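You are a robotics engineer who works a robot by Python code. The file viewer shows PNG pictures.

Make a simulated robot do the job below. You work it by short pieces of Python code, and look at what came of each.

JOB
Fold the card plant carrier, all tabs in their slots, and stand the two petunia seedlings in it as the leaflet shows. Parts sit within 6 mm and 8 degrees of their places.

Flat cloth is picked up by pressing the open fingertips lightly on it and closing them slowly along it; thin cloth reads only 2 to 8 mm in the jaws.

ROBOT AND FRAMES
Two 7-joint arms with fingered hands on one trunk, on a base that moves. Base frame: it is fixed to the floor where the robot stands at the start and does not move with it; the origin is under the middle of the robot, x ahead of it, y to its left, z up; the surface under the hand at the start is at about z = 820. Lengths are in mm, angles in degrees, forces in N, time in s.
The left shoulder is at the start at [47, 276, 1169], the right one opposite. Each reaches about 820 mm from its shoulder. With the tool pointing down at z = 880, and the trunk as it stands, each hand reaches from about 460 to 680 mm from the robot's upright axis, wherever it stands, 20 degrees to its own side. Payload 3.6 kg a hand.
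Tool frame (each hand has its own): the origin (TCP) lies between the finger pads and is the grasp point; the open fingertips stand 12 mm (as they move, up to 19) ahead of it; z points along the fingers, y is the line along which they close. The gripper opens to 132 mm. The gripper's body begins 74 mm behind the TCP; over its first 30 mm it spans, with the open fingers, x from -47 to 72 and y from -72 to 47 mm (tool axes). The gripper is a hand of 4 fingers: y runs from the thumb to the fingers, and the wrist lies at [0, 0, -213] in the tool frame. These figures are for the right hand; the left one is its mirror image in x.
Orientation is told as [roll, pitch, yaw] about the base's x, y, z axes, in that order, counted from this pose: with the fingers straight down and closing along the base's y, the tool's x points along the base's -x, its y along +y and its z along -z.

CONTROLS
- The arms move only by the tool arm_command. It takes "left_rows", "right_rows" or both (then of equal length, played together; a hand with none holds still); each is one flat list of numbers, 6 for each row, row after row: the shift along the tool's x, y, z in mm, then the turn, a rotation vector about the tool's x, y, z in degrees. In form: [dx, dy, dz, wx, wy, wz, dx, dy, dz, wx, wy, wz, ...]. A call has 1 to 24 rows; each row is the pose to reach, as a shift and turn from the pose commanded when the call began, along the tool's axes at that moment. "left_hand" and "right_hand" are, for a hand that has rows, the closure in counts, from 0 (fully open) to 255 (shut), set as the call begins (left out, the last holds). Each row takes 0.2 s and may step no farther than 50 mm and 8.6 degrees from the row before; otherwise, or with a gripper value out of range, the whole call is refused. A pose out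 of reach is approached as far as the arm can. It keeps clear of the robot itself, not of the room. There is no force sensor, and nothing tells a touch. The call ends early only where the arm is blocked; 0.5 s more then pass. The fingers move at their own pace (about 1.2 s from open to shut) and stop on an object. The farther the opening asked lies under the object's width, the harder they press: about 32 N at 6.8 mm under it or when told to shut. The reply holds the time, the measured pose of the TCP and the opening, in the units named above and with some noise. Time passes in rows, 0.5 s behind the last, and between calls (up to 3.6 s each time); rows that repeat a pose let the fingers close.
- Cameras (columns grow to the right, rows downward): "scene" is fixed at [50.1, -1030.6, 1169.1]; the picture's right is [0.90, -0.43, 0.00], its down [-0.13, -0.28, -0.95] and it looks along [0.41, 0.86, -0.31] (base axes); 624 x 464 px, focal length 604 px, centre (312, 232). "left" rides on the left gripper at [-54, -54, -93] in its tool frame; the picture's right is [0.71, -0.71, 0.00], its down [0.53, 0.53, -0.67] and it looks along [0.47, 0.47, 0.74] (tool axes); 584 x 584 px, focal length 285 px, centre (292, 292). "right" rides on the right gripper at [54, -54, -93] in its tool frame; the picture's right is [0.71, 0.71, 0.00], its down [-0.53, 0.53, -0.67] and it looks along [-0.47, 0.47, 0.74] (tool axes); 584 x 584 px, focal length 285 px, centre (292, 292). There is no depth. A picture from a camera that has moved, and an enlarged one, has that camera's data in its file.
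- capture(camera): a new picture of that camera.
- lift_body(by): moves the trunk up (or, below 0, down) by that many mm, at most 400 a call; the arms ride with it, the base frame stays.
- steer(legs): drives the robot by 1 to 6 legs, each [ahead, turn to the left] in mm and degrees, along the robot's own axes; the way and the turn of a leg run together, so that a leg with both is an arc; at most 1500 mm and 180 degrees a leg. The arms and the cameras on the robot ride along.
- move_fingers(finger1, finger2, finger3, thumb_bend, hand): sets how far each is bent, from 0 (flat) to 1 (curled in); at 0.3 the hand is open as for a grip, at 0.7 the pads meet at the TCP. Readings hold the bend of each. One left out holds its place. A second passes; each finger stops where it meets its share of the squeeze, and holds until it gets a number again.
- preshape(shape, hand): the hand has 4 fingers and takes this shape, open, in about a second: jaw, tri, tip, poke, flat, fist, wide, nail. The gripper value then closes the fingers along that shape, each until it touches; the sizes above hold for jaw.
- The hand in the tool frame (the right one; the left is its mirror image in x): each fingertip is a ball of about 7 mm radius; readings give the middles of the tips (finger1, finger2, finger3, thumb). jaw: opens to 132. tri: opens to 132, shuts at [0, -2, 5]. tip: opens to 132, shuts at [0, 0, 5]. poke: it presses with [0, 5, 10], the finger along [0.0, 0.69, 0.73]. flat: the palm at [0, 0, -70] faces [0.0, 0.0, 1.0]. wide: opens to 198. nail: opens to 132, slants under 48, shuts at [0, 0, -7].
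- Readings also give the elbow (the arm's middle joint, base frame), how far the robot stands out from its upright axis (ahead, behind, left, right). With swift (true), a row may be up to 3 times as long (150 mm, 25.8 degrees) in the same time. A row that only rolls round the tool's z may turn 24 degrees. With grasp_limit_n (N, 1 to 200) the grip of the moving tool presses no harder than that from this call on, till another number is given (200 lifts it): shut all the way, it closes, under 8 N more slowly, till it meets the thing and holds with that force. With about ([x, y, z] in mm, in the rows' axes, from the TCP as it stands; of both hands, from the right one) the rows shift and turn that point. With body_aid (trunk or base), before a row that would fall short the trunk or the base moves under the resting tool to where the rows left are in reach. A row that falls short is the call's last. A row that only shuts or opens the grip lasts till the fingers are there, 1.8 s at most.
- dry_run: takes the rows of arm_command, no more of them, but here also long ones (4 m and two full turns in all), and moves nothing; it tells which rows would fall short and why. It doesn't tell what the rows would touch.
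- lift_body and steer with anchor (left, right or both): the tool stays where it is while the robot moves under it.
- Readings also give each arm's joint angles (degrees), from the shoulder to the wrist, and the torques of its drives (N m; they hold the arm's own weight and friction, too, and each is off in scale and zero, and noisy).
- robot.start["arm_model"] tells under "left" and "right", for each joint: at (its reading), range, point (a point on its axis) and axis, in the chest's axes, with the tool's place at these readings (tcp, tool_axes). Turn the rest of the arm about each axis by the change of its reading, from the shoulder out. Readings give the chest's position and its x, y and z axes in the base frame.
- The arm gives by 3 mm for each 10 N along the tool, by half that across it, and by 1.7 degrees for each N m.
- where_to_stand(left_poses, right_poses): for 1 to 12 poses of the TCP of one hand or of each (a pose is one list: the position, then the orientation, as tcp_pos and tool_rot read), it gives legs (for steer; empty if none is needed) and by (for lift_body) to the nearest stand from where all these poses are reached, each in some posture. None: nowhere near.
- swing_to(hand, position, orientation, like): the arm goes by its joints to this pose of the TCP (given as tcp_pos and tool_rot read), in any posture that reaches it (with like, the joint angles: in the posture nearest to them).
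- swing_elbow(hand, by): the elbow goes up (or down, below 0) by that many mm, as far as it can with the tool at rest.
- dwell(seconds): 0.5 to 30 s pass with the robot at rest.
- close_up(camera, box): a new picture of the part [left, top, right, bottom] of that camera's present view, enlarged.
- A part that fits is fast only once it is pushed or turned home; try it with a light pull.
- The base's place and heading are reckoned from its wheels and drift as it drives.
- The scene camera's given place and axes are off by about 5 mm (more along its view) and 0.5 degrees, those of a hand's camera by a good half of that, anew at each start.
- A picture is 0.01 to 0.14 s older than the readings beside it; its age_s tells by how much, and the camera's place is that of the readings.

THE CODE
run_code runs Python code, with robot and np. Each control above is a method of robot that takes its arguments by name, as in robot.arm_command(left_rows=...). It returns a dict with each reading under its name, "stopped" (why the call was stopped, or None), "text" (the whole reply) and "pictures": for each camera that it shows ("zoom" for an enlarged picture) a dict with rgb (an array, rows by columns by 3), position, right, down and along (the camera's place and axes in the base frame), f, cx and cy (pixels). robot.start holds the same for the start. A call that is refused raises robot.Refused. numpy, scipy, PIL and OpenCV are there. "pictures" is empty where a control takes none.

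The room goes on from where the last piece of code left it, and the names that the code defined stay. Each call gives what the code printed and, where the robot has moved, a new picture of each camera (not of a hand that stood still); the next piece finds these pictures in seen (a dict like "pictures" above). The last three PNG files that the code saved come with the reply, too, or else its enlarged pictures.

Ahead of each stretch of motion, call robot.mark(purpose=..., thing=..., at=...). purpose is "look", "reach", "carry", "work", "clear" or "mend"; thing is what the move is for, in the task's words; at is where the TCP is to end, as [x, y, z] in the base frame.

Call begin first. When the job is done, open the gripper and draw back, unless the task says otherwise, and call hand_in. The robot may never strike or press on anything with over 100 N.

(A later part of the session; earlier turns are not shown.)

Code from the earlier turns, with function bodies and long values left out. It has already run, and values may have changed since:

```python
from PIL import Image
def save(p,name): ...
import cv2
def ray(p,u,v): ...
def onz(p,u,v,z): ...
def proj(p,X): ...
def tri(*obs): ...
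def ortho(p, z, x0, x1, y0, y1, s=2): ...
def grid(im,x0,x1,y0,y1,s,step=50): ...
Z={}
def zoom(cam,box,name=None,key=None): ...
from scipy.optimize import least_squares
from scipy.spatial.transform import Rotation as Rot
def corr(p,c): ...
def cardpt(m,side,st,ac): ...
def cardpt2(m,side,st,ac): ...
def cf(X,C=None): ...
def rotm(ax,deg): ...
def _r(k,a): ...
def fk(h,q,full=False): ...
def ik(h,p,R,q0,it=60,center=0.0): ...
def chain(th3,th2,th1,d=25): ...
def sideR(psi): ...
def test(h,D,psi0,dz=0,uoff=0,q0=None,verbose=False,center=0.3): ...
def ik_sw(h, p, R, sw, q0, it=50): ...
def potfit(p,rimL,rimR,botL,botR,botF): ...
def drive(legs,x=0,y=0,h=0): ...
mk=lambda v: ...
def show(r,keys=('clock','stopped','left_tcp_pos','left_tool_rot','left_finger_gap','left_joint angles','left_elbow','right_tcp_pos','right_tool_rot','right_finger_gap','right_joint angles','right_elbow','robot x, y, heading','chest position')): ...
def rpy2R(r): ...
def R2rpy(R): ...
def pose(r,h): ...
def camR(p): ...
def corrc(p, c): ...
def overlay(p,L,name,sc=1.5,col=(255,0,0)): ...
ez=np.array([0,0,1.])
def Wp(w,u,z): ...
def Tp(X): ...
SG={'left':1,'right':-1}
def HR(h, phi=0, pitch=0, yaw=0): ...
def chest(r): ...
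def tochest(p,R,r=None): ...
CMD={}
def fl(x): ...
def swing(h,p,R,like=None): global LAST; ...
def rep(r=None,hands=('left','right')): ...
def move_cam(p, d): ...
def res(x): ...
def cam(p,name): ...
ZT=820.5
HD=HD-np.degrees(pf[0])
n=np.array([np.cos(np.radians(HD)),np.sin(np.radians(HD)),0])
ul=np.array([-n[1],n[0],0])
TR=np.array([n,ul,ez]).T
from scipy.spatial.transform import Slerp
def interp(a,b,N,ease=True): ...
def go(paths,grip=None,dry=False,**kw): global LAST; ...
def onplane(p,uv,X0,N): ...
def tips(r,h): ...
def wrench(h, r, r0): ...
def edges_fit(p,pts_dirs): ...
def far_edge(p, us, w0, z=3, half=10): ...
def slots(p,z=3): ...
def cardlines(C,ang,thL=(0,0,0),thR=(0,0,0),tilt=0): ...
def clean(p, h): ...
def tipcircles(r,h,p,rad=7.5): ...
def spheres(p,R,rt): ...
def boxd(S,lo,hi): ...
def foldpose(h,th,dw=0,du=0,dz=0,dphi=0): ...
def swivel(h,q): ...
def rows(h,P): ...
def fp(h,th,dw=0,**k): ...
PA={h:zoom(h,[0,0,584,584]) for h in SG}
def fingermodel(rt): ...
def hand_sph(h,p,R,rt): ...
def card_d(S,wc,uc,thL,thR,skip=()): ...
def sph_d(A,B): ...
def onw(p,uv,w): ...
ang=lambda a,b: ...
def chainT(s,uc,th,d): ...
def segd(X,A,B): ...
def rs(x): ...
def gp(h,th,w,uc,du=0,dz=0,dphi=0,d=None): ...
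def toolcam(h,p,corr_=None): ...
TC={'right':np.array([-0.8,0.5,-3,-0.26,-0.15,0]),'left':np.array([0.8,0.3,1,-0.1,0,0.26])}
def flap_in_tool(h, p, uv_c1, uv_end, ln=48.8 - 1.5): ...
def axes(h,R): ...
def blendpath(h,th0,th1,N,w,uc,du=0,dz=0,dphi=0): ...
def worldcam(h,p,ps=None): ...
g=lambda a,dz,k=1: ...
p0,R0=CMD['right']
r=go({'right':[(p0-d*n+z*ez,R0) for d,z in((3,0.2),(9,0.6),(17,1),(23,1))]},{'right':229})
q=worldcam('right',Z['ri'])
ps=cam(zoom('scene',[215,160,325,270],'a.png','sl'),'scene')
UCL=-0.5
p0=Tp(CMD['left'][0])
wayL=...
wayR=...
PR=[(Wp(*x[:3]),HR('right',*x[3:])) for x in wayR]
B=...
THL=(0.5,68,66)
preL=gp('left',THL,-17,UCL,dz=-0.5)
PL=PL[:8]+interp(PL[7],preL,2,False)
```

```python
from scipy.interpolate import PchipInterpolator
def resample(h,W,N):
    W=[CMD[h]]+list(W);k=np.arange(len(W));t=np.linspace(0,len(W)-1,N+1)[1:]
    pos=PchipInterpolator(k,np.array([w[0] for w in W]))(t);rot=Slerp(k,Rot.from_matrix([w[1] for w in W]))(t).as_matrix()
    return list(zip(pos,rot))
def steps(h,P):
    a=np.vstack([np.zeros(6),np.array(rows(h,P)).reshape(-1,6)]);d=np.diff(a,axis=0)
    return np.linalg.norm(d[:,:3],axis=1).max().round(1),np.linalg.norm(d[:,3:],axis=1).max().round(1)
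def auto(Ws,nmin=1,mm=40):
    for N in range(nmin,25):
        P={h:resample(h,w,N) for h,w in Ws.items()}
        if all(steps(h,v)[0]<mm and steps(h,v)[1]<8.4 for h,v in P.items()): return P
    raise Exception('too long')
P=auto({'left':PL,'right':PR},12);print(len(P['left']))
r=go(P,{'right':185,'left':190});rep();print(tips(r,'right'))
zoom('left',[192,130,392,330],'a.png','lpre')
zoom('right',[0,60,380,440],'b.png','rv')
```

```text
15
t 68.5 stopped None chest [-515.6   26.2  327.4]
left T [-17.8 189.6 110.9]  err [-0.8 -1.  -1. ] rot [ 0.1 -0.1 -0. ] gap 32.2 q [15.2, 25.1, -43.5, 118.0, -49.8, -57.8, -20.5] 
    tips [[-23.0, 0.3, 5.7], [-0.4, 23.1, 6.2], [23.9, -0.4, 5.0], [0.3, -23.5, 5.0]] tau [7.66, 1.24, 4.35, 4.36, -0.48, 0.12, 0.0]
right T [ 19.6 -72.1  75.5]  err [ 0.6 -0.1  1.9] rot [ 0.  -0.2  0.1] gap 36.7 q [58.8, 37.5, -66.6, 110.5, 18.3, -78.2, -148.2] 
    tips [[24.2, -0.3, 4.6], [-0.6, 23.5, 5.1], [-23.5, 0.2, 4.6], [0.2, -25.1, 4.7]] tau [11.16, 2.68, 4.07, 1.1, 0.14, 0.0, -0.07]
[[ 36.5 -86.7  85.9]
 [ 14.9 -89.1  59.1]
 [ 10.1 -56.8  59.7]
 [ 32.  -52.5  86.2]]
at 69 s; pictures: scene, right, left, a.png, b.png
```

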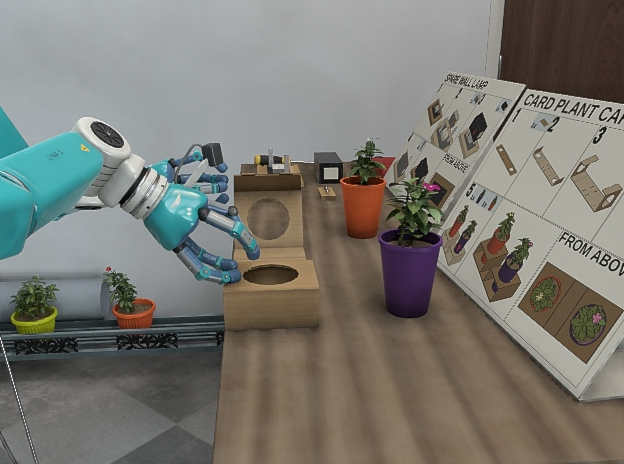

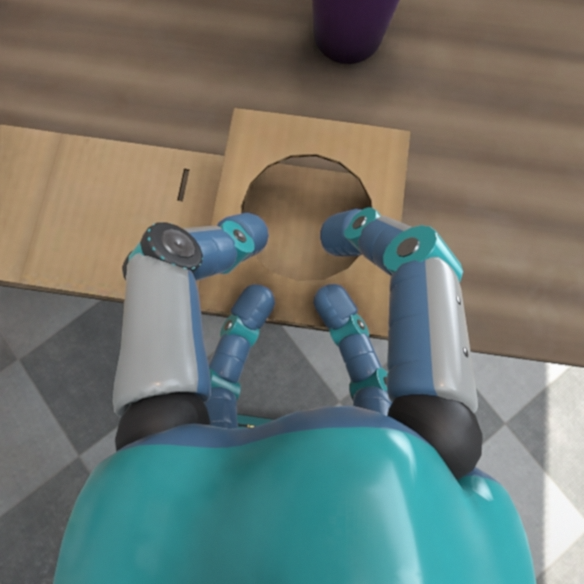

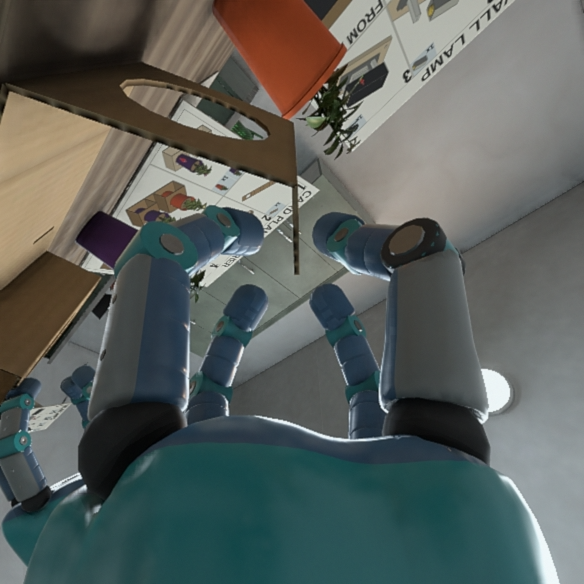

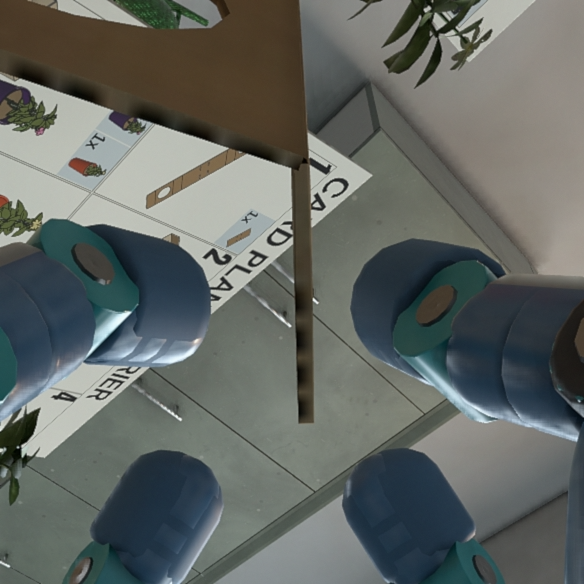

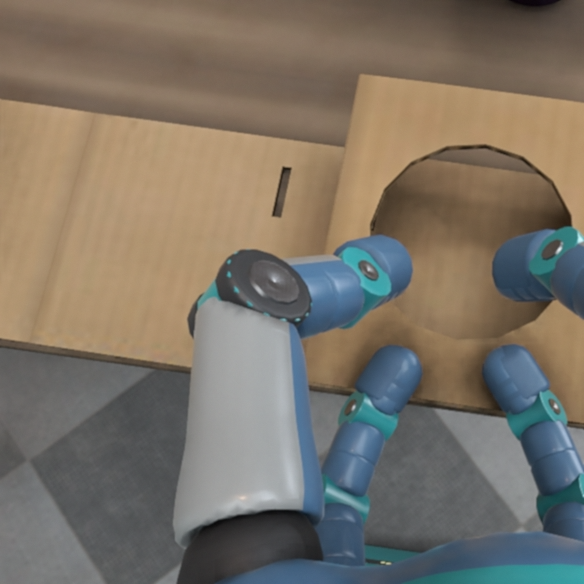

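```python
TC['left']=np.array([0.8,0.3,0,-0.1,0,0.26])
print('now',flap_in_tool('left',Z['lpre'],(301,169),(306,422),48.8-1.0))
Image.fromarray(cv2.resize(np.asarray(PA['left']['rgb']).astype('uint8')[205:355,215:365],None,fx=4,fy=4,interpolation=cv2.INTER_CUBIC)).save('a.png')
print('first',flap_in_tool('left',PA['left'],(290,236.5),(290,319)))
q=worldcam('left',seen['left'],(CMD['left'][0]+TR@[-0.4,-0.7,-0.5],CMD['left'][1]))
pts=[onw(q,uv,w) for uv,w in(((6,87),2.2),((295,185),2.5),((297,274),5.5))];print(pts,[round(np.degrees(np.arctan2(*(b-a)[:0:-1])),1) for a,b in zip(pts[:-1],pts[1:])])
q=worldcam('right',Z['rv'],(CMD['right'][0]+TR@[0.3,0,1.9],CMD['right'][1]))
print('slot',[Tp(onz(q,*uv,ZT+3)) for uv in((283,167),(291,168),(273,216),(281,217))],'far edge',[Tp(onz(q,*uv,ZT+3)) for uv in((0,100),(98,114),(343,147))],'box far corner',Tp(onz(q,360,74,ZT+53.7)))
```

```text
now [array([-29.6,   2.3,  22.6]), array([18.2,  3.4, 25.5])]
first [array([-21.9,   0.2,  -2.8]), array([25.4, -0.2,  0.1])]
[array([  2.2, 169.9,   1.7]), array([  2.5, 213.8,  90.2]), array([  5.5, 181.3, 125.1])] [np.float64(63.6), np.float64(133.0)]
slot [array([103.,  22.,   3.]), array([103.1,  18.1,   3. ]), array([77.8, 22. ,  3. ]), array([77.8, 18.1,  3. ])] far edge [array([118.7, 167.8,   3. ]), array([118. , 117.7,   3. ]), array([117.3,  -4.9,   3. ])] box far corner [115.7 -24.   53.7]
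at 69 s; pictures: a.png
```

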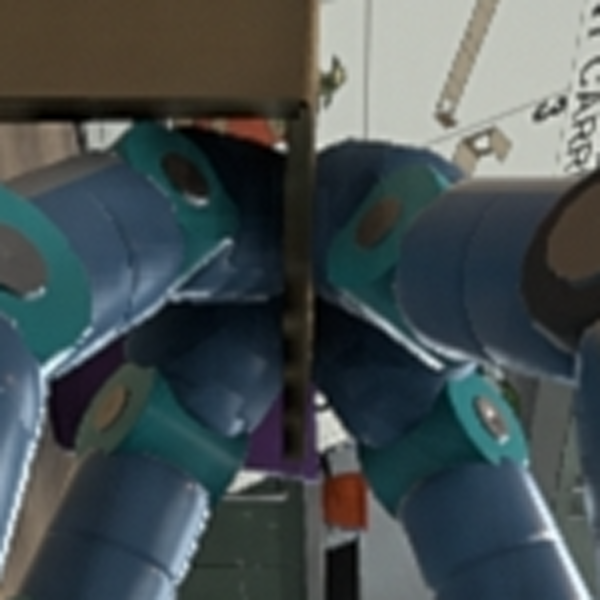

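```python
tg=(Wp(6.6,197.9,108.4),HR('left',133.2))
p0=CMD['left'][0];m=(Wp(-12,196,109),HR('left',133.7))
pr=(CMD['right'][0]-1.5*ez,CMD['right'][1])
P=auto({'left':[m,(Wp(-3,197.9,108.4),tg[1]),tg],'right':[pr]},4)
r=go(P)
r=go({'left':[tg]},{'left':255});rep()
z=zoom('left',[215,205,365,355],'a.png','lp');zoom('scene',[190,140,310,230],'b.png')
```

```text
t 71.3 stopped None chest [-515.6   26.3  327.4]
left T [  6.1 198.9 109.5]  err [-0.5  1.   1.1] rot [ 0.2  0.1 -0.1] gap 3.7 q [17.2, 25.4, -41.4, 114.3, -47.9, -55.0, -18.2] 
    tips [[-7.7, -0.3, 4.0], [0.1, 7.5, 6.2], [8.0, -0.4, 4.6], [0.3, -6.3, 4.7]] tau [8.07, 1.54, 4.71, 4.06, -0.49, 0.16, 0.07]
right T [ 18.7 -72.4  75.7]  err [-0.3 -0.4  3.6] rot [ 0.1 -0.2  0.1] gap 36.9 q [58.8, 37.5, -66.6, 110.6, 18.2, -78.2, -148.2] 
    tips [[24.2, -0.3, 4.6], [-0.6, 24.7, 4.2], [-24.7, 0.7, 4.8], [0.2, -25.1, 4.7]] tau [9.56, 3.08, 3.05, 0.96, 0.65, -0.07, -0.08]
at 71 s; pictures: scene, left, a.png, b.png
```

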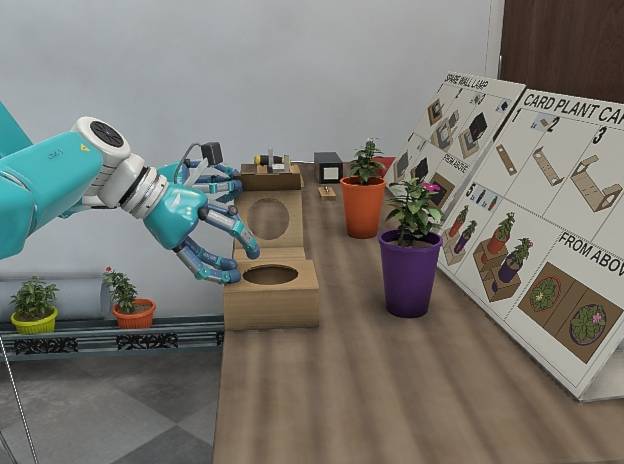

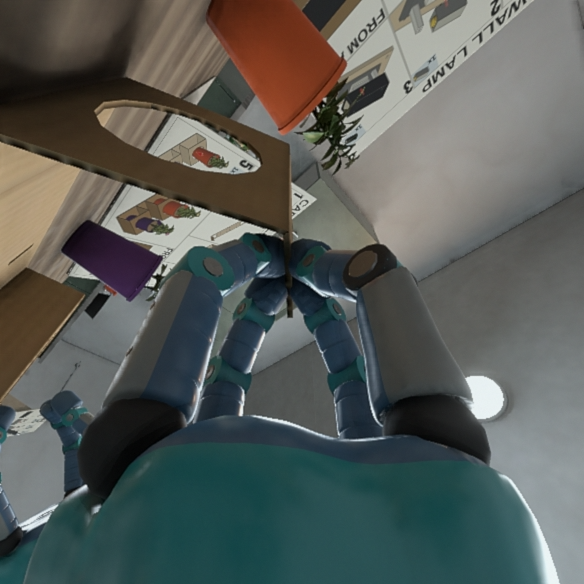

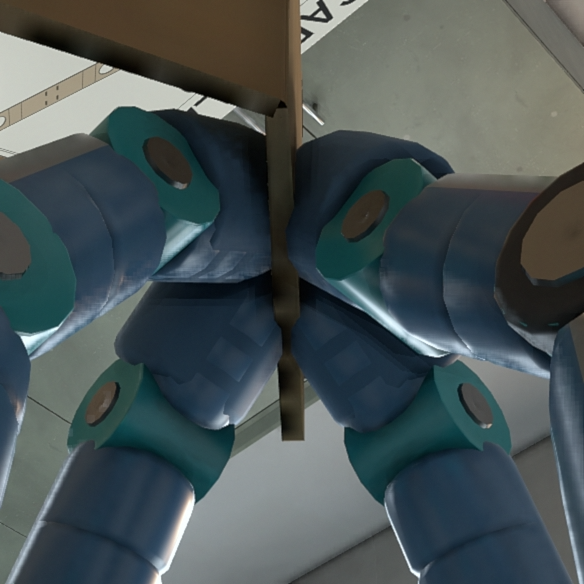

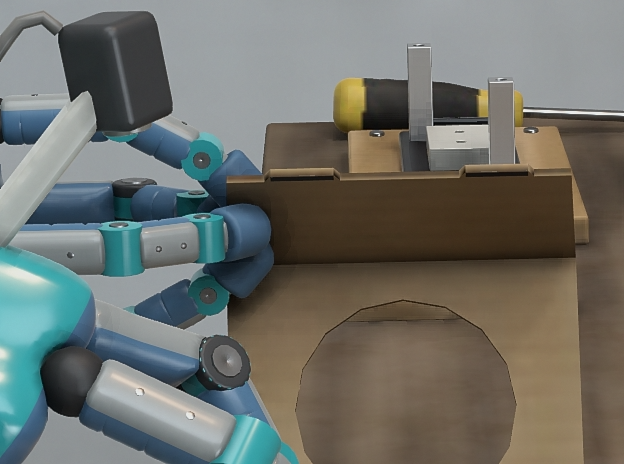

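```python
UCL=-2.4
P={'left':blendpath('left',(0.5,63.6,69.4),(85.5,90,90),20,5.2,UCL,du=0,dz=-0.8,dphi=2.5)}
print(steps('left',P['left']),go(P,dry=True)['text'][:100])
B=hand_sph('right',*CMD['right'],24);print([sph_d(B,hand_sph('left',*x,7)) for x in P['left'][10:]])
robot.mark(purpose='work',thing='card plant carrier: fold the left wall up, tabs into their slots (step 4)',at=fl(gp('left',(90,90,90),5,UCL)[0]))
r=go(P);rep();R_FREE=r
zoom('left',[215,205,365,355],'a.png','li');zoom('right',[120,120,260,260],'b.png','ri')
```

```text
(np.float64(13.5), np.float64(8.1)) every row is in reach
left fingertips at the last pose, as now bent (base frame): [[299.0, -229.0, 8
[59.7, 51.2, 39.2, 28.1, 22.0, 21.8, 26.5, 26.9, 20.8, 17.6]
t 75.9 stopped None chest [-515.7   26.5  327.9]
left T [ 4.6 22.  33.2]  err [-0.6 -0.4 -0.6] rot [ 0.1 -0.1  0.1] gap 3.7 q [48.6, 8.7, -82.5, 80.3, -44.2, -84.3, -120.4] 
    tips [[-7.7, -0.3, 4.0], [0.1, 7.5, 6.2], [6.7, 0.3, 3.3], [0.3, -5.6, 5.1]] tau [11.85, -1.39, 5.28, 2.94, -0.69, 0.28, -0.04]
right T [ 19.1 -72.7  75.8]  err [ 0.1 -0.7  3.7] rot [ 0.1 -0.3  0.1] gap 37.5 q [58.7, 37.5, -66.6, 110.5, 18.1, -78.1, -148.1] 
    tips [[24.2, -0.3, 4.6], [-0.6, 24.7, 4.2], [-24.7, 0.7, 4.8], [0.2, -25.1, 4.7]] tau [9.06, 2.25, 2.56, 0.8, 0.71, 0.03, -0.12]
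at 76 s; pictures: scene, left, a.png, b.png
```

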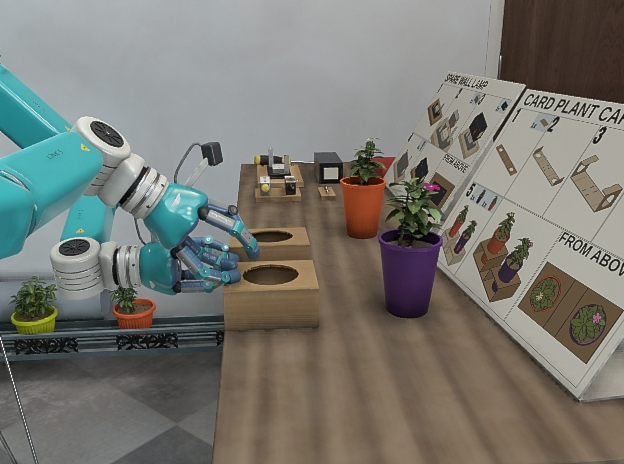

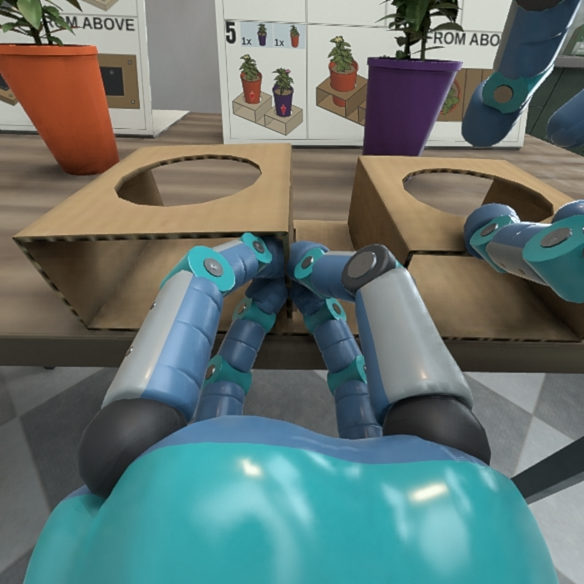

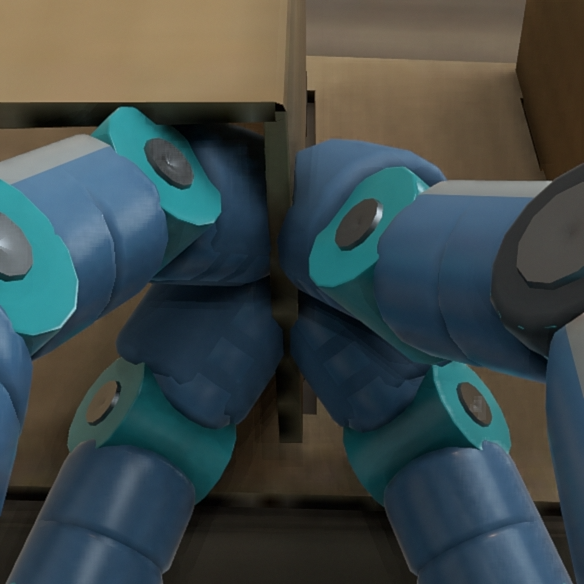

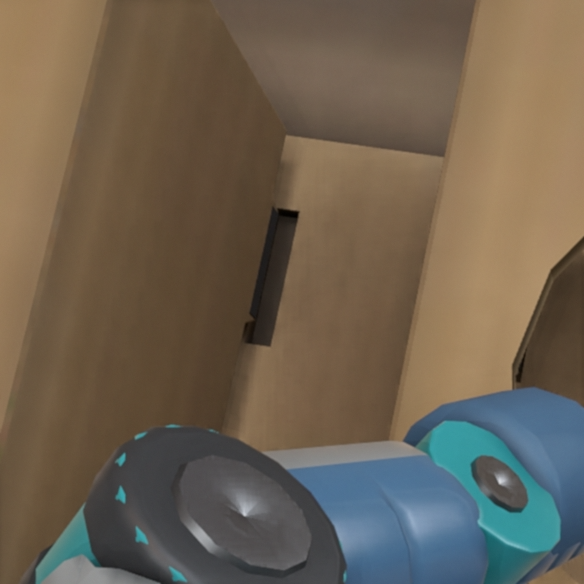

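```python
q=worldcam('left',Z['li'])
sl=[Tp(onz(q,*uv,ZT+3.6)) for uv in((316,413),(315,90))];print('slot inner edge',sl,'near edge',Tp(onz(q,316,494,ZT+3.6)))
fb=[onw(q,uv,3.8) for uv in((280,442),(303,442))]+[onw(q,uv,0.9) for uv in((264,122),(288,122))];print(fb)
print('far edge of the flap, outer face',[onw(q,uv,w) for uv,w in(((305,0),115),((307,55),113.5))])
Xb=Wp(*((fb[0]+fb[1])/2));Xt=Wp(*((fb[2]+fb[3])/2));dv=Xb-Xt;dv-=n*(dv@n);Xtab=Xb+dv/np.linalg.norm(dv)*1.5
loc=CMD['left'][1].T@(Xtab-CMD['left'][0])
fin=gp('left',(90,90,90),5.2,UCL,dz=-0.8,dphi=2.5);print('tab at the end',Tp(fin[0]+fin[1]@loc),'slot middle',sl[0][1]+2.3,'tilt now',np.degrees(np.arctan2(dv@ul,-dv[2])))
```

```text
slot inner edge [array([15.4, 18.4,  3.6]), array([101.3,  17.4,   3.6])] near edge [ 1.4 18.6  3.6]
[array([ 3.8, 23.2, 10.3]), array([ 3.8, 20.4, 10.4]), array([ 0.9, 25.6, 56.6]), array([ 0.9, 23.4, 56.6])]
far edge of the flap, outer face [array([115. ,  19.6,  15.3]), array([113.5,  18.9,   4.5])]
tab at the end [ 3.8 21.4  1.2] slot middle 20.721666676249768 tilt now -3.2709993264189774
at 76 s; pictures: none, as the robot has not moved
```

```python
gl=lambda a,dz:gp('left',(a,90,90),5.2,UCL,du=-0.2,dz=dz,dphi=1.5)
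r=go({'left':[gl(86.5,-.8),gl(88,-.8),gl(89.3,-.8),gl(90,-2),gl(90,-5),gl(90,-8),gl(90,-10.5)]});rep();print(wrench('left',r,R_FREE))
zoom('left',[215,205,365,355],'a.png','li');zoom('right',[120,120,260,260],'b.png','ri')
```

```text
t 77.9 stopped None chest [-518.3   25.2  328.1]
left T [ 5.2 20.5 25.9]  err [-0.   0.6  9.5] rot [-0.2 -1.4  0.4] gap 3.7 q [48.7, 7.4, -83.7, 76.9, -45.4, -84.0, -121.1] 
    tips [[-7.7, -0.3, 4.0], [-0.6, 7.7, 4.5], [6.7, 0.3, 3.3], [0.3, -5.6, 5.1]] tau [1.7, -1.82, -0.38, 0.27, 3.48, 2.49, -0.1]
right T [ 19.3 -72.5  76.9]  err [ 0.3 -0.5  4.8] rot [ 0.1 -0.4  0.2] gap 36.6 q [58.6, 37.5, -66.7, 110.3, 17.9, -77.9, -148.1] 
    tips [[24.2, -0.3, 4.6], [-0.6, 24.7, 4.2], [-25.3, 0.3, 6.7], [0.2, -25.1, 4.7]] tau [9.3, 2.03, 2.96, 1.61, 0.74, -0.06, -0.08]
([0.6, -4.7, -22.5], [0.07, -0.14, -0.03])
at 78 s; pictures: scene, left, a.png, b.png
```

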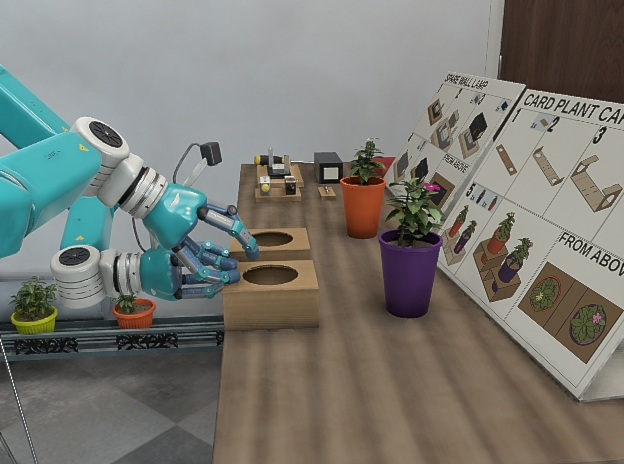

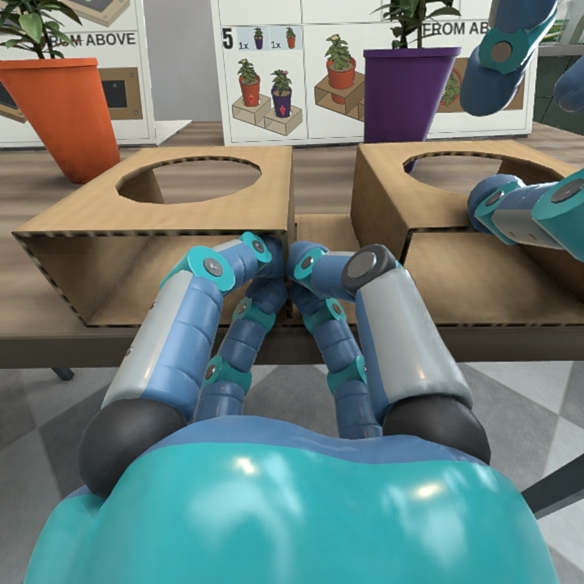

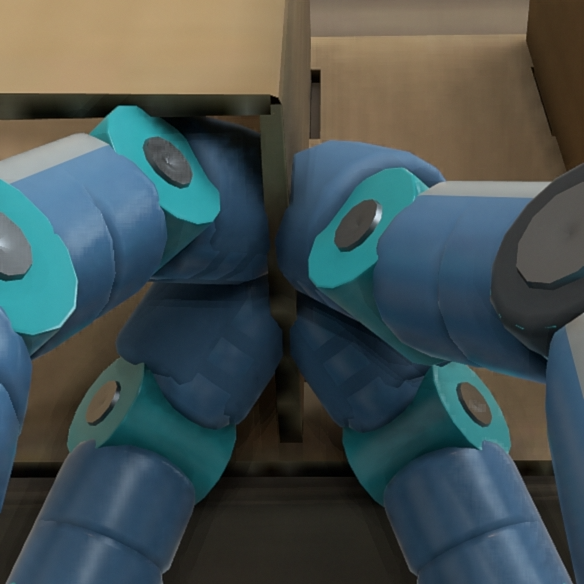

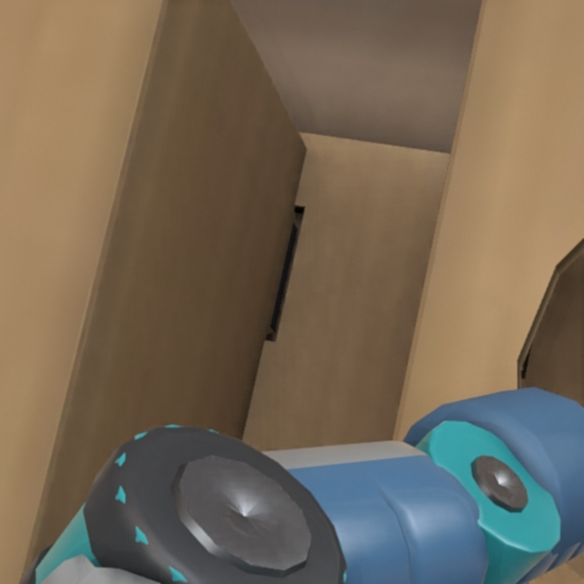

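```python
gl=lambda a,dz,du=-1.1:gp('left',(a,90,90),5.2,UCL,du=du,dz=dz,dphi=1.0)
r=go({'left':[gl(90,-8,-0.7),gl(90,-4),gl(90,-0.5),gl(90,2.0)]});rep();print(wrench('left',r,R_FREE))
zoom('left',[215,205,365,355],'a.png','li');zoom('right',[120,120,260,260],'b.png','ri')
```

```text
t 79.1 stopped None chest [-516.5   24.6  327.5]
left T [ 6.7 19.8 27.8]  err [ 1.5  0.8 -1.1] rot [-0.1 -0.   0.2] gap 3.7 q [48.8, 7.9, -83.2, 78.5, -43.9, -84.0, -122.2] 
    tips [[-7.7, -0.3, 4.0], [-0.1, 6.5, 4.7], [6.7, 0.3, 3.3], [0.3, -5.6, 5.1]] tau [12.44, -2.9, 5.87, 3.07, -1.18, 0.39, -0.05]
right T [ 19.1 -71.2  75.3]  err [0.1 0.8 3.2] rot [-0.1 -0.2  0.1] gap 37.0 q [58.7, 37.5, -66.6, 110.6, 18.1, -78.2, -148.1] 
    tips [[24.2, -0.3, 4.6], [-0.6, 24.7, 4.2], [-24.9, 0.2, 5.1], [0.2, -25.1, 4.7]] tau [9.71, 2.23, 2.77, 0.99, 0.66, 0.15, -0.08]
([0.5, -1.7, 1.5], [0.01, -0.11, 0.13])
at 79 s; pictures: scene, a.png, b.png
```

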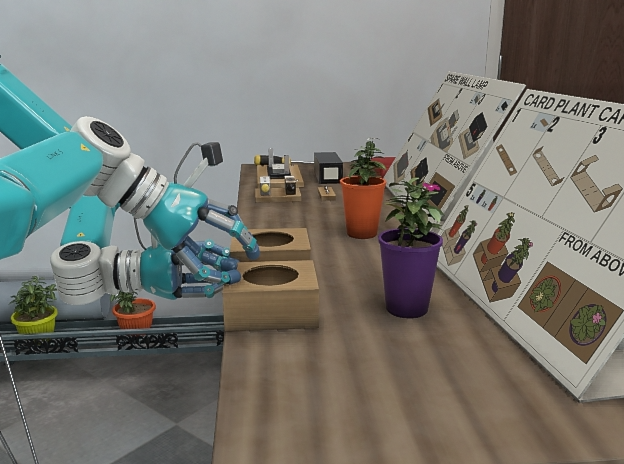

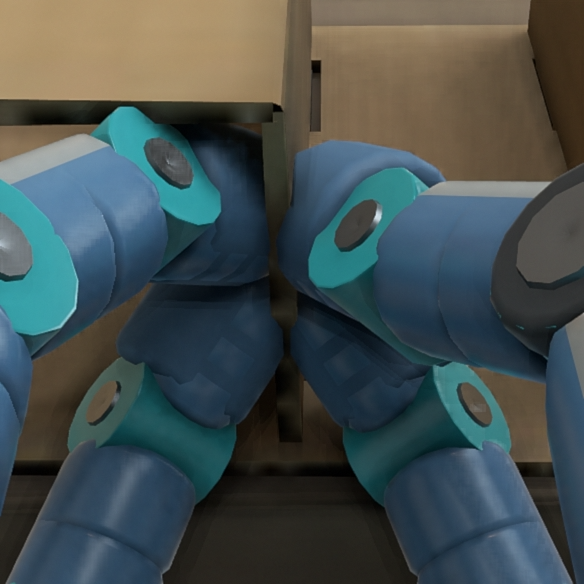

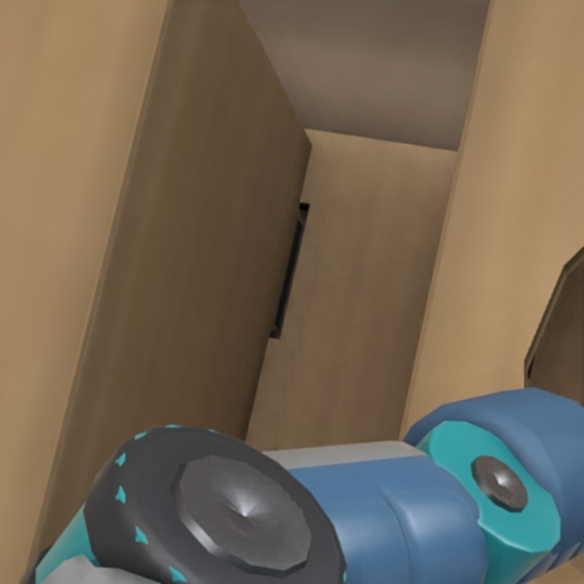

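```python
a=gl(90,-1.8,-0.6)
r=go({'left':[gl(90,-1,-0.8),gl(90,-4,-0.6),a]})
robot.mark(purpose='clear',thing='card plant carrier, left end flap',at=fl(a[0]-23*n))
r=go({'left':[a]},{'left':237});rep(hands=['left'])
p0,R0=CMD['left']
r=go({'left':[(p0-d*n+z*ez,R0) for d,z in((3,0.2),(9,0.6),(17,1),(24,1))]},{'left':229});rep()
zoom('left',[0,110,584,380],'a.png','li');zoom('right',[120,120,260,260],'b.png','ri')
```

```text
t 81.0 stopped None chest [-516.3   25.7  327.4]
left T [ 5.5 19.6 24.1]  err [ 0.3  0.1 -1. ] rot [-0.  0. -0.] gap 8.6 q [48.6, 7.9, -83.3, 78.2, -44.1, -83.7, -121.8] 
    tips [[-11.0, -0.1, 5.0], [-0.2, 10.4, 4.5], [10.4, 0.4, 4.2], [-0.6, -8.4, 4.9]] tau [9.94, -0.88, 5.26, 2.12, -0.17, -0.04, 0.11]
t 82.3 stopped None chest [-516.2   25.7  327.4]
left T [-18.   20.2  25.1]  err [ 0.8  0.7 -1. ] rot [ 0.   0.1 -0.1] gap 12.7 q [46.9, 8.6, -84.5, 82.8, -45.4, -87.2, -123.6] 
    tips [[-13.0, 1.0, 4.7], [-0.7, 12.2, 5.2], [12.9, -0.1, 5.4], [-0.3, -12.8, 5.4]] tau [9.9, -0.63, 5.52, 2.3, -0.65, -0.27, 0.08]
right T [ 18.9 -71.2  75.4]  err [-0.1  0.8  3.3] rot [ 0.  -0.2  0.1] gap 37.0 q [58.7, 37.5, -66.6, 110.5, 18.1, -78.1, -148.1] 
    tips [[24.2, -0.3, 4.6], [-0.1, 24.4, 5.3], [-24.9, 0.2, 5.1], [0.2, -25.1, 4.7]] tau [9.3, 2.24, 2.91, 0.91, 0.62, -0.03, -0.06]
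at 82 s; pictures: scene, left, a.png, b.png
```

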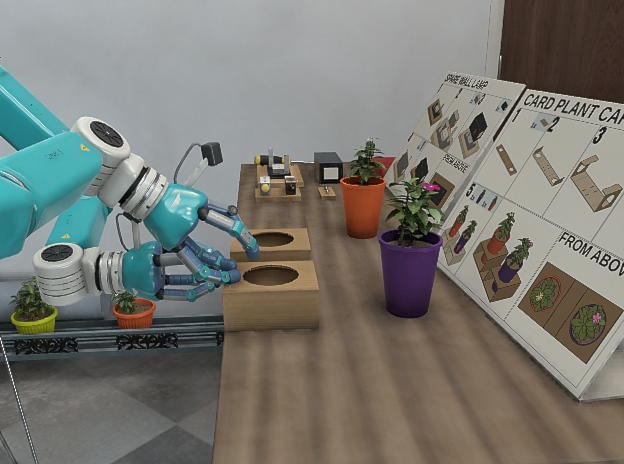

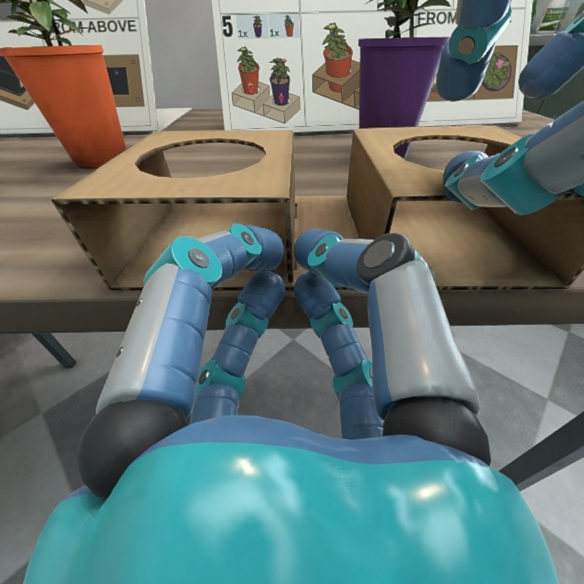

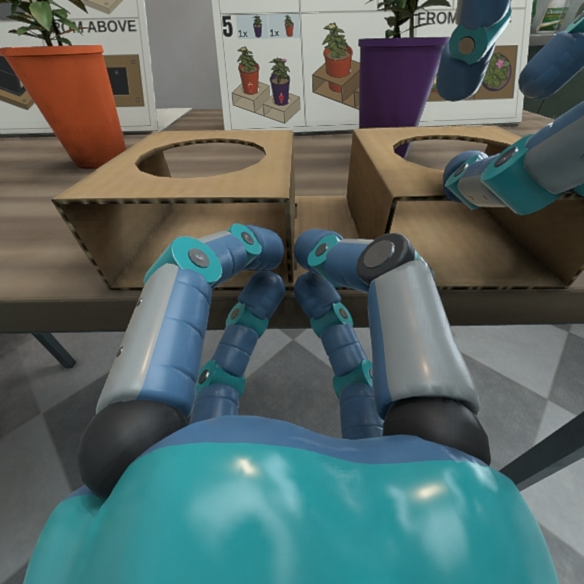

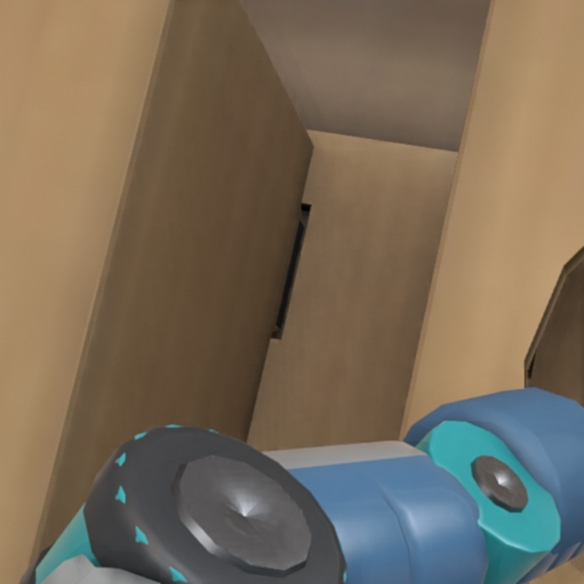

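```python
zoom('left',[270,120,400,250],'a.png','lc');zoom('right',[165,145,225,205],'b.png','rc');zoom('scene',[215,215,335,335],'c.png','sc')
```

```text
at 82 s; pictures: a.png, b.png, c.png
```

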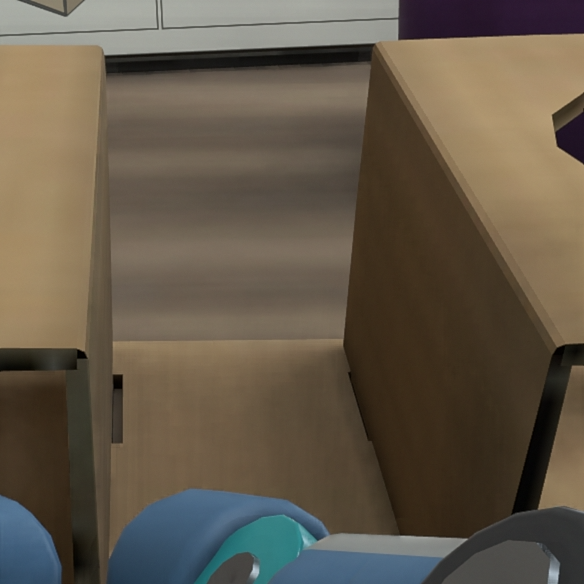

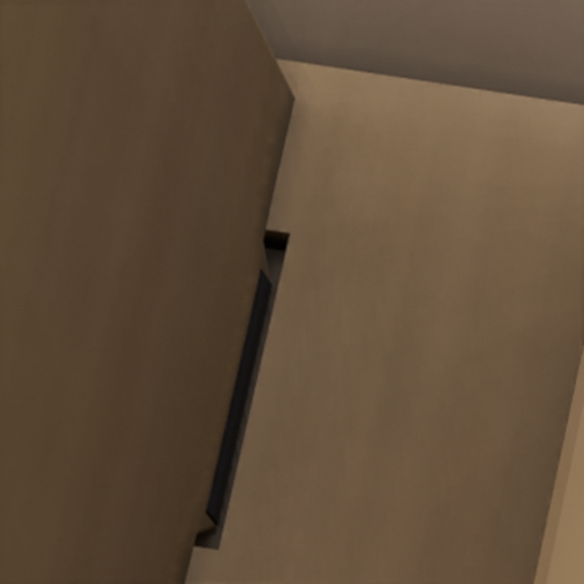

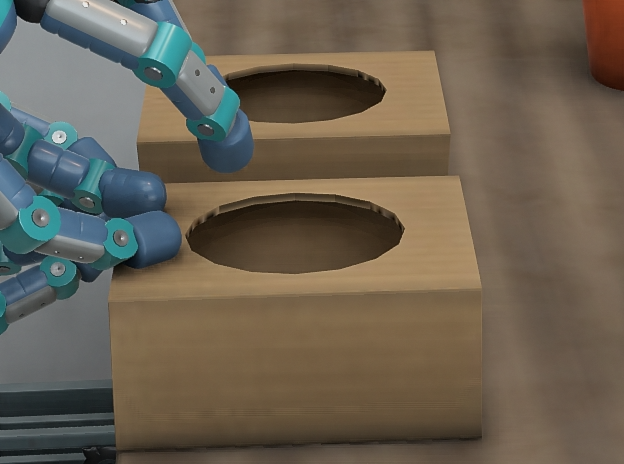

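```python
q=worldcam('left',seen['left'])
print('left box',[onw(q,uv,w) for uv,w in(((288,200),1.5),((54,200),2.5),((106,288),2.5))],'right box',[onw(q,uv,w) for uv,w in(((395,199),1),((575,287),0.5))])
zoom('left',[0,20,160,180],'a.png','lo');zoom('right',[290,0,420,100],'b.png','rp');zoom('scene',[330,130,470,325],'c.png','s_pots2')
```

```text
left box [array([ 1.5, 19.7, 51.5]), array([  2.5, 117.6,  53.2]), array([  2.5, 118.3,   4.3])] right box [array([  1. , -24.5,  51.2]), array([   0.5, -129.7,    0.9])]
at 82 s; pictures: a.png, b.png, c.png
```

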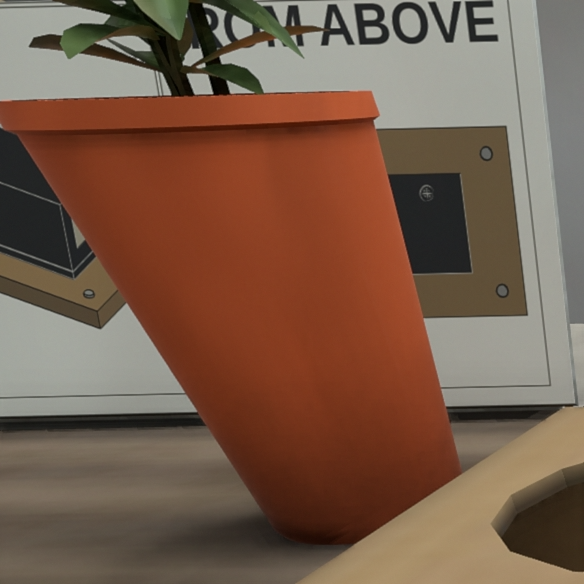

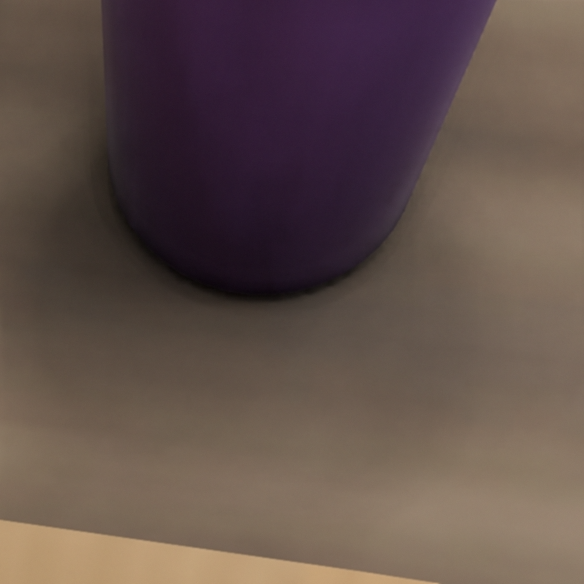

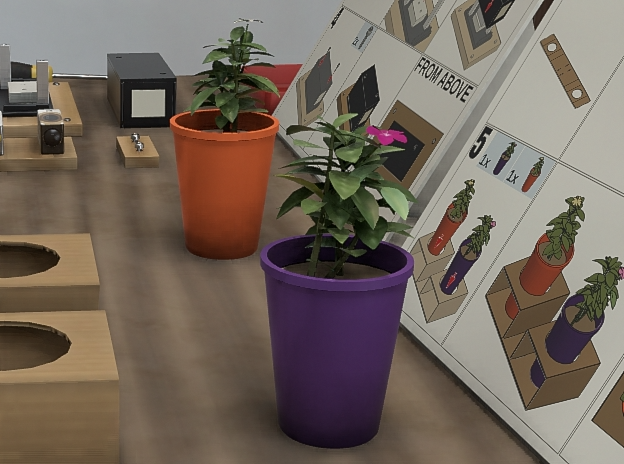

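```python
def cone_gap(p,uv,c,rb,k,z0=0,zr=(0,94)):
    o,d=ray(p,*uv);o=Tp(o);d=d@TR;t=np.linspace(30,1300,2600);X=o+t[:,None]*d
    zz=np.clip(X[:,2]-z0,*zr);g=np.hypot(X[:,0]-c[0],X[:,1]-c[1])-(rb+k*zz)
    out=np.abs(X[:,2]-z0-zz);g=np.where(out>0,np.hypot(np.maximum(g,0),out)+np.minimum(g,0)*0,g);return g.min()
wl=worldcam('left',Z['lo']);wr=worldcam('right',Z['rp'],(CMD['right'][0]+TR@[0,0.3,3.4],CMD['right'][1]));wl2=worldcam('left',seen['left'])
so=cam(Z['s_orange'],'scene');sp=cam(Z['s_purple'],'scene')
OO=[(wl,uv) for uv in((40,170),(128,305),(250,492),(385,155),(420,300),(455,450))]+[(so,uv) for uv in((221,245),(236,395),(390,248),(366,398))]
OP=[(wr,uv) for uv in((103,10),(107,130),(490,10),(425,165))]+[(wl2,uv) for uv in((360.5,55),(359.5,120))]+[(sp,uv) for uv in((203,270),(215,395),(366,272),(342,395))]
f=least_squares(lambda x:[cone_gap(p_,uv,x[:2],x[4],x[5]) for p_,uv in OO]+[cone_gap(p_,uv,x[2:4],x[4],x[5]) for p_,uv in OP],[230,240,238,-82,27,0.11],diff_step=1e-3)
print(f.x.round(3).tolist(),f.fun)
POT={'left':f.x[:2].copy(),'right':f.x[2:4].copy()};RB,KK=f.x[4:6]
print('bottom fronts',Tp(onz(wr,255,297,ZT)),Tp(onz(wl,325,545,ZT)),Tp(onz(sp,277,445,ZT)),Tp(onz(so,300,440,ZT)))
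print('rim',onw(wl,(372,91),POT['left'][0]+20),onw(wl,(376,118),POT['left'][0]+20),Tp(onplane(sp,(195,219),Wp(0,POT['right'][1],0),ul)),Tp(onplane(sp,(377,222),Wp(0,POT['right'][1],0),ul)))
HG=80;PIT=6
def grasp_pose(h,c,z0=0,yaw=0,back=0,rt=None,pit=PIT):
    # the two lower fingertips lie on the pot's diameter at height HG
    R=HR(h,270,pit,yaw);f_,_=axes(h,R);lat=RB+KK*HG+6.5
    mid=Wp(c[0],c[1],z0+HG);fw=R[:,2]-ez*R[2,2];fw/=np.linalg.norm(fw)
    return mid-f_*lat-R[:,2]*5+fw*(1.5-back),R
YW={'left':4,'right':14}
for h in SG: print(Tp(grasp_pose(h,POT[h],yaw=YW[h])[0]))
HOLEC={'left':np.array([84,69.5]),'right':np.array([83,-74])}
tst={h:[(Wp(-22,SG[h]*72,52.7),HR(h,270,6,8)),(Wp(15,SG[h]*72,52.7),HR(h,270,6,8)),(Wp(0,SG[h]*90,140),HR(h,270,6,8)),grasp_pose(h,POT[h],10,YW[h],60),grasp_pose(h,POT[h],0,YW[h]),grasp_pose(h,POT[h],70,YW[h]),grasp_pose(h,HOLEC[h],70,14),grasp_pose(h,HOLEC[h],3,14),grasp_pose(h,HOLEC[h],3,14,90)] for h in SG}
print(go(tst,dry=True)['text'])
print([sph_d(hand_sph('left',*a,73),hand_sph('right',*b,73)) for a,b in zip(tst['left'],tst['right'])])
```

```text
[230.1, 233.988, 235.67, -85.642, 27.151, 0.119] [ 0.   0.1  0.2  0.7  0.2 -0.7 -0.3  0.3  0.   0.1  0.1  0.3 -0.3  0.1 -0.3 -0.3  0.  -0.3 -0.2  0.1]
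bottom fronts [208.2 -87.6   0. ] [204.3 236.8   0. ] [ 231.4 -106.1    0. ] [226.4 213.2   0. ]
rim [250.1 198.7  99.4] [250.1 200.2  94. ] [194.2 -85.6 102.7] [277.5 -85.6  98.7]
[231.1 233.9 123.5]
[236.7 -85.4 123.5]
every row is in reach
left fingertips at the last pose, as now bent (base frame): [[319.0, -162.0, 956.0], [317.0, -161.0, 938.0], [307.0, -176.0, 937.0], [308.0, -177.0, 956.0]]
right fingertips at the last pose, as now bent (base frame): [[249.0, -358.0, 963.0], [246.0, -359.0, 929.0], [249.0, -324.0, 929.0], [253.0, -324.0, 964.0]]
[23.9, 23.9, 59.9, 218.2, 199.5, 199.5, 22.8, 22.8, 66.4]
at 82 s; pictures: scene
```

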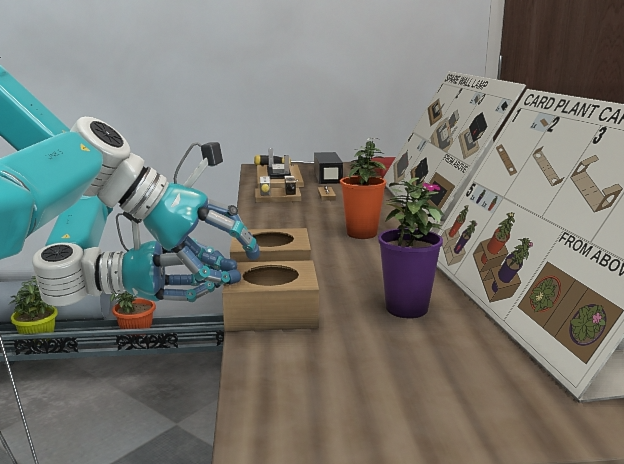

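```python
WL=[(Wp(-24,26,29),HR('left',270.5,1,1)),(Wp(-26,42,38),HR('left',270,3,3)),(Wp(-26,58,47),HR('left',270,5,6)),(Wp(-25,67,51.5),HR('left',270,6,7.5)),(Wp(-24,70,53.2),HR('left',270,6,8)),(Wp(-24,70,53.2),HR('left',270,6,8))]
WR=[(Wp(18,-72,79),HR('right',270,40,8)),(Wp(6,-72,84),HR('right',270,36,8)),(Wp(-11,-73,82),HR('right',270,29,8)),(Wp(-24,-74,73),HR('right',270,21,8)),(Wp(-28,-74,61),HR('right',270,13,8)),(Wp(-25,-74,52.7),HR('right',270,6,8))]
P=auto({'left':WL,'right':WR},7)
print([card_d(hand_sph('right',*x,24),58.5,-2.2,(90,90,90),(90,90,90)) for x in P['right']],[card_d(hand_sph('left',*x,13),58.5,-2.2,(90,90,90),(90,90,90)) for x in P['left']])
robot.mark(purpose='reach',thing='card plant carrier: the edges of its two tops',at=fl(P['right'][-1][0]))
r=go(P)
P={h:[(CMD[h][0]+n*d,CMD[h][1]) for d in(1,4,9,14,20,26,32,37,39)] for h in SG}
robot.mark(purpose='work',thing='card plant carrier: push it back from the table edge',at=fl(P['right'][-1][0]))
r=go(P,{'left':250,'right':250});rep()
overlay(cam(zoom('scene',[200,200,380,350]),'scene'),cardlines(Wp(84,-1,3),-HD+.2,(90,90,90),(90,90,90)),'a.png')
```

```text
[('topR', 0.7), ('topR', 5.6), ('topR', 6.7), ('topR', 12.8), ('topR', 17.3), ('topR', 19.0), ('topR', 15.2)] [('flapL', 12.0), ('topL', 14.1), ('topL', 13.1), ('topL', 12.5), ('topL', 12.1), ('topL', 11.9), ('topL', 11.9)]
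t 87.1 stopped None chest [-515.1   24.5  328.9]
left T [14.3 70.2 53.7]  err [-0.7  0.2  0.5] rot [-0.2  0.1 -0. ] gap 4.4 q [50.2, 24.6, -80.6, 98.1, -35.1, -75.8, -126.4] 
    tips [[-8.6, -0.3, 4.9], [0.5, 9.7, 5.2], [9.2, 0.4, 5.5], [0.0, -8.6, 5.2]] tau [11.85, 1.56, 6.72, 2.13, -0.53, -0.23, 0.09]
right T [ 14.  -74.8  51.5]  err [-0.  -0.8 -1.2] rot [-0.1  0.1 -0.3] gap 5.4 q [47.2, 34.3, -79.7, 104.9, -36.4, -73.8, -125.1] 
    tips [[8.3, -0.2, 3.8], [0.0, 6.8, 3.5], [-5.7, -0.2, 4.0], [-0.1, -5.1, 2.9]] tau [10.64, 2.3, 4.25, 2.41, -0.39, -0.09, 0.02]
at 87 s; pictures: scene, right, left, a.png
```

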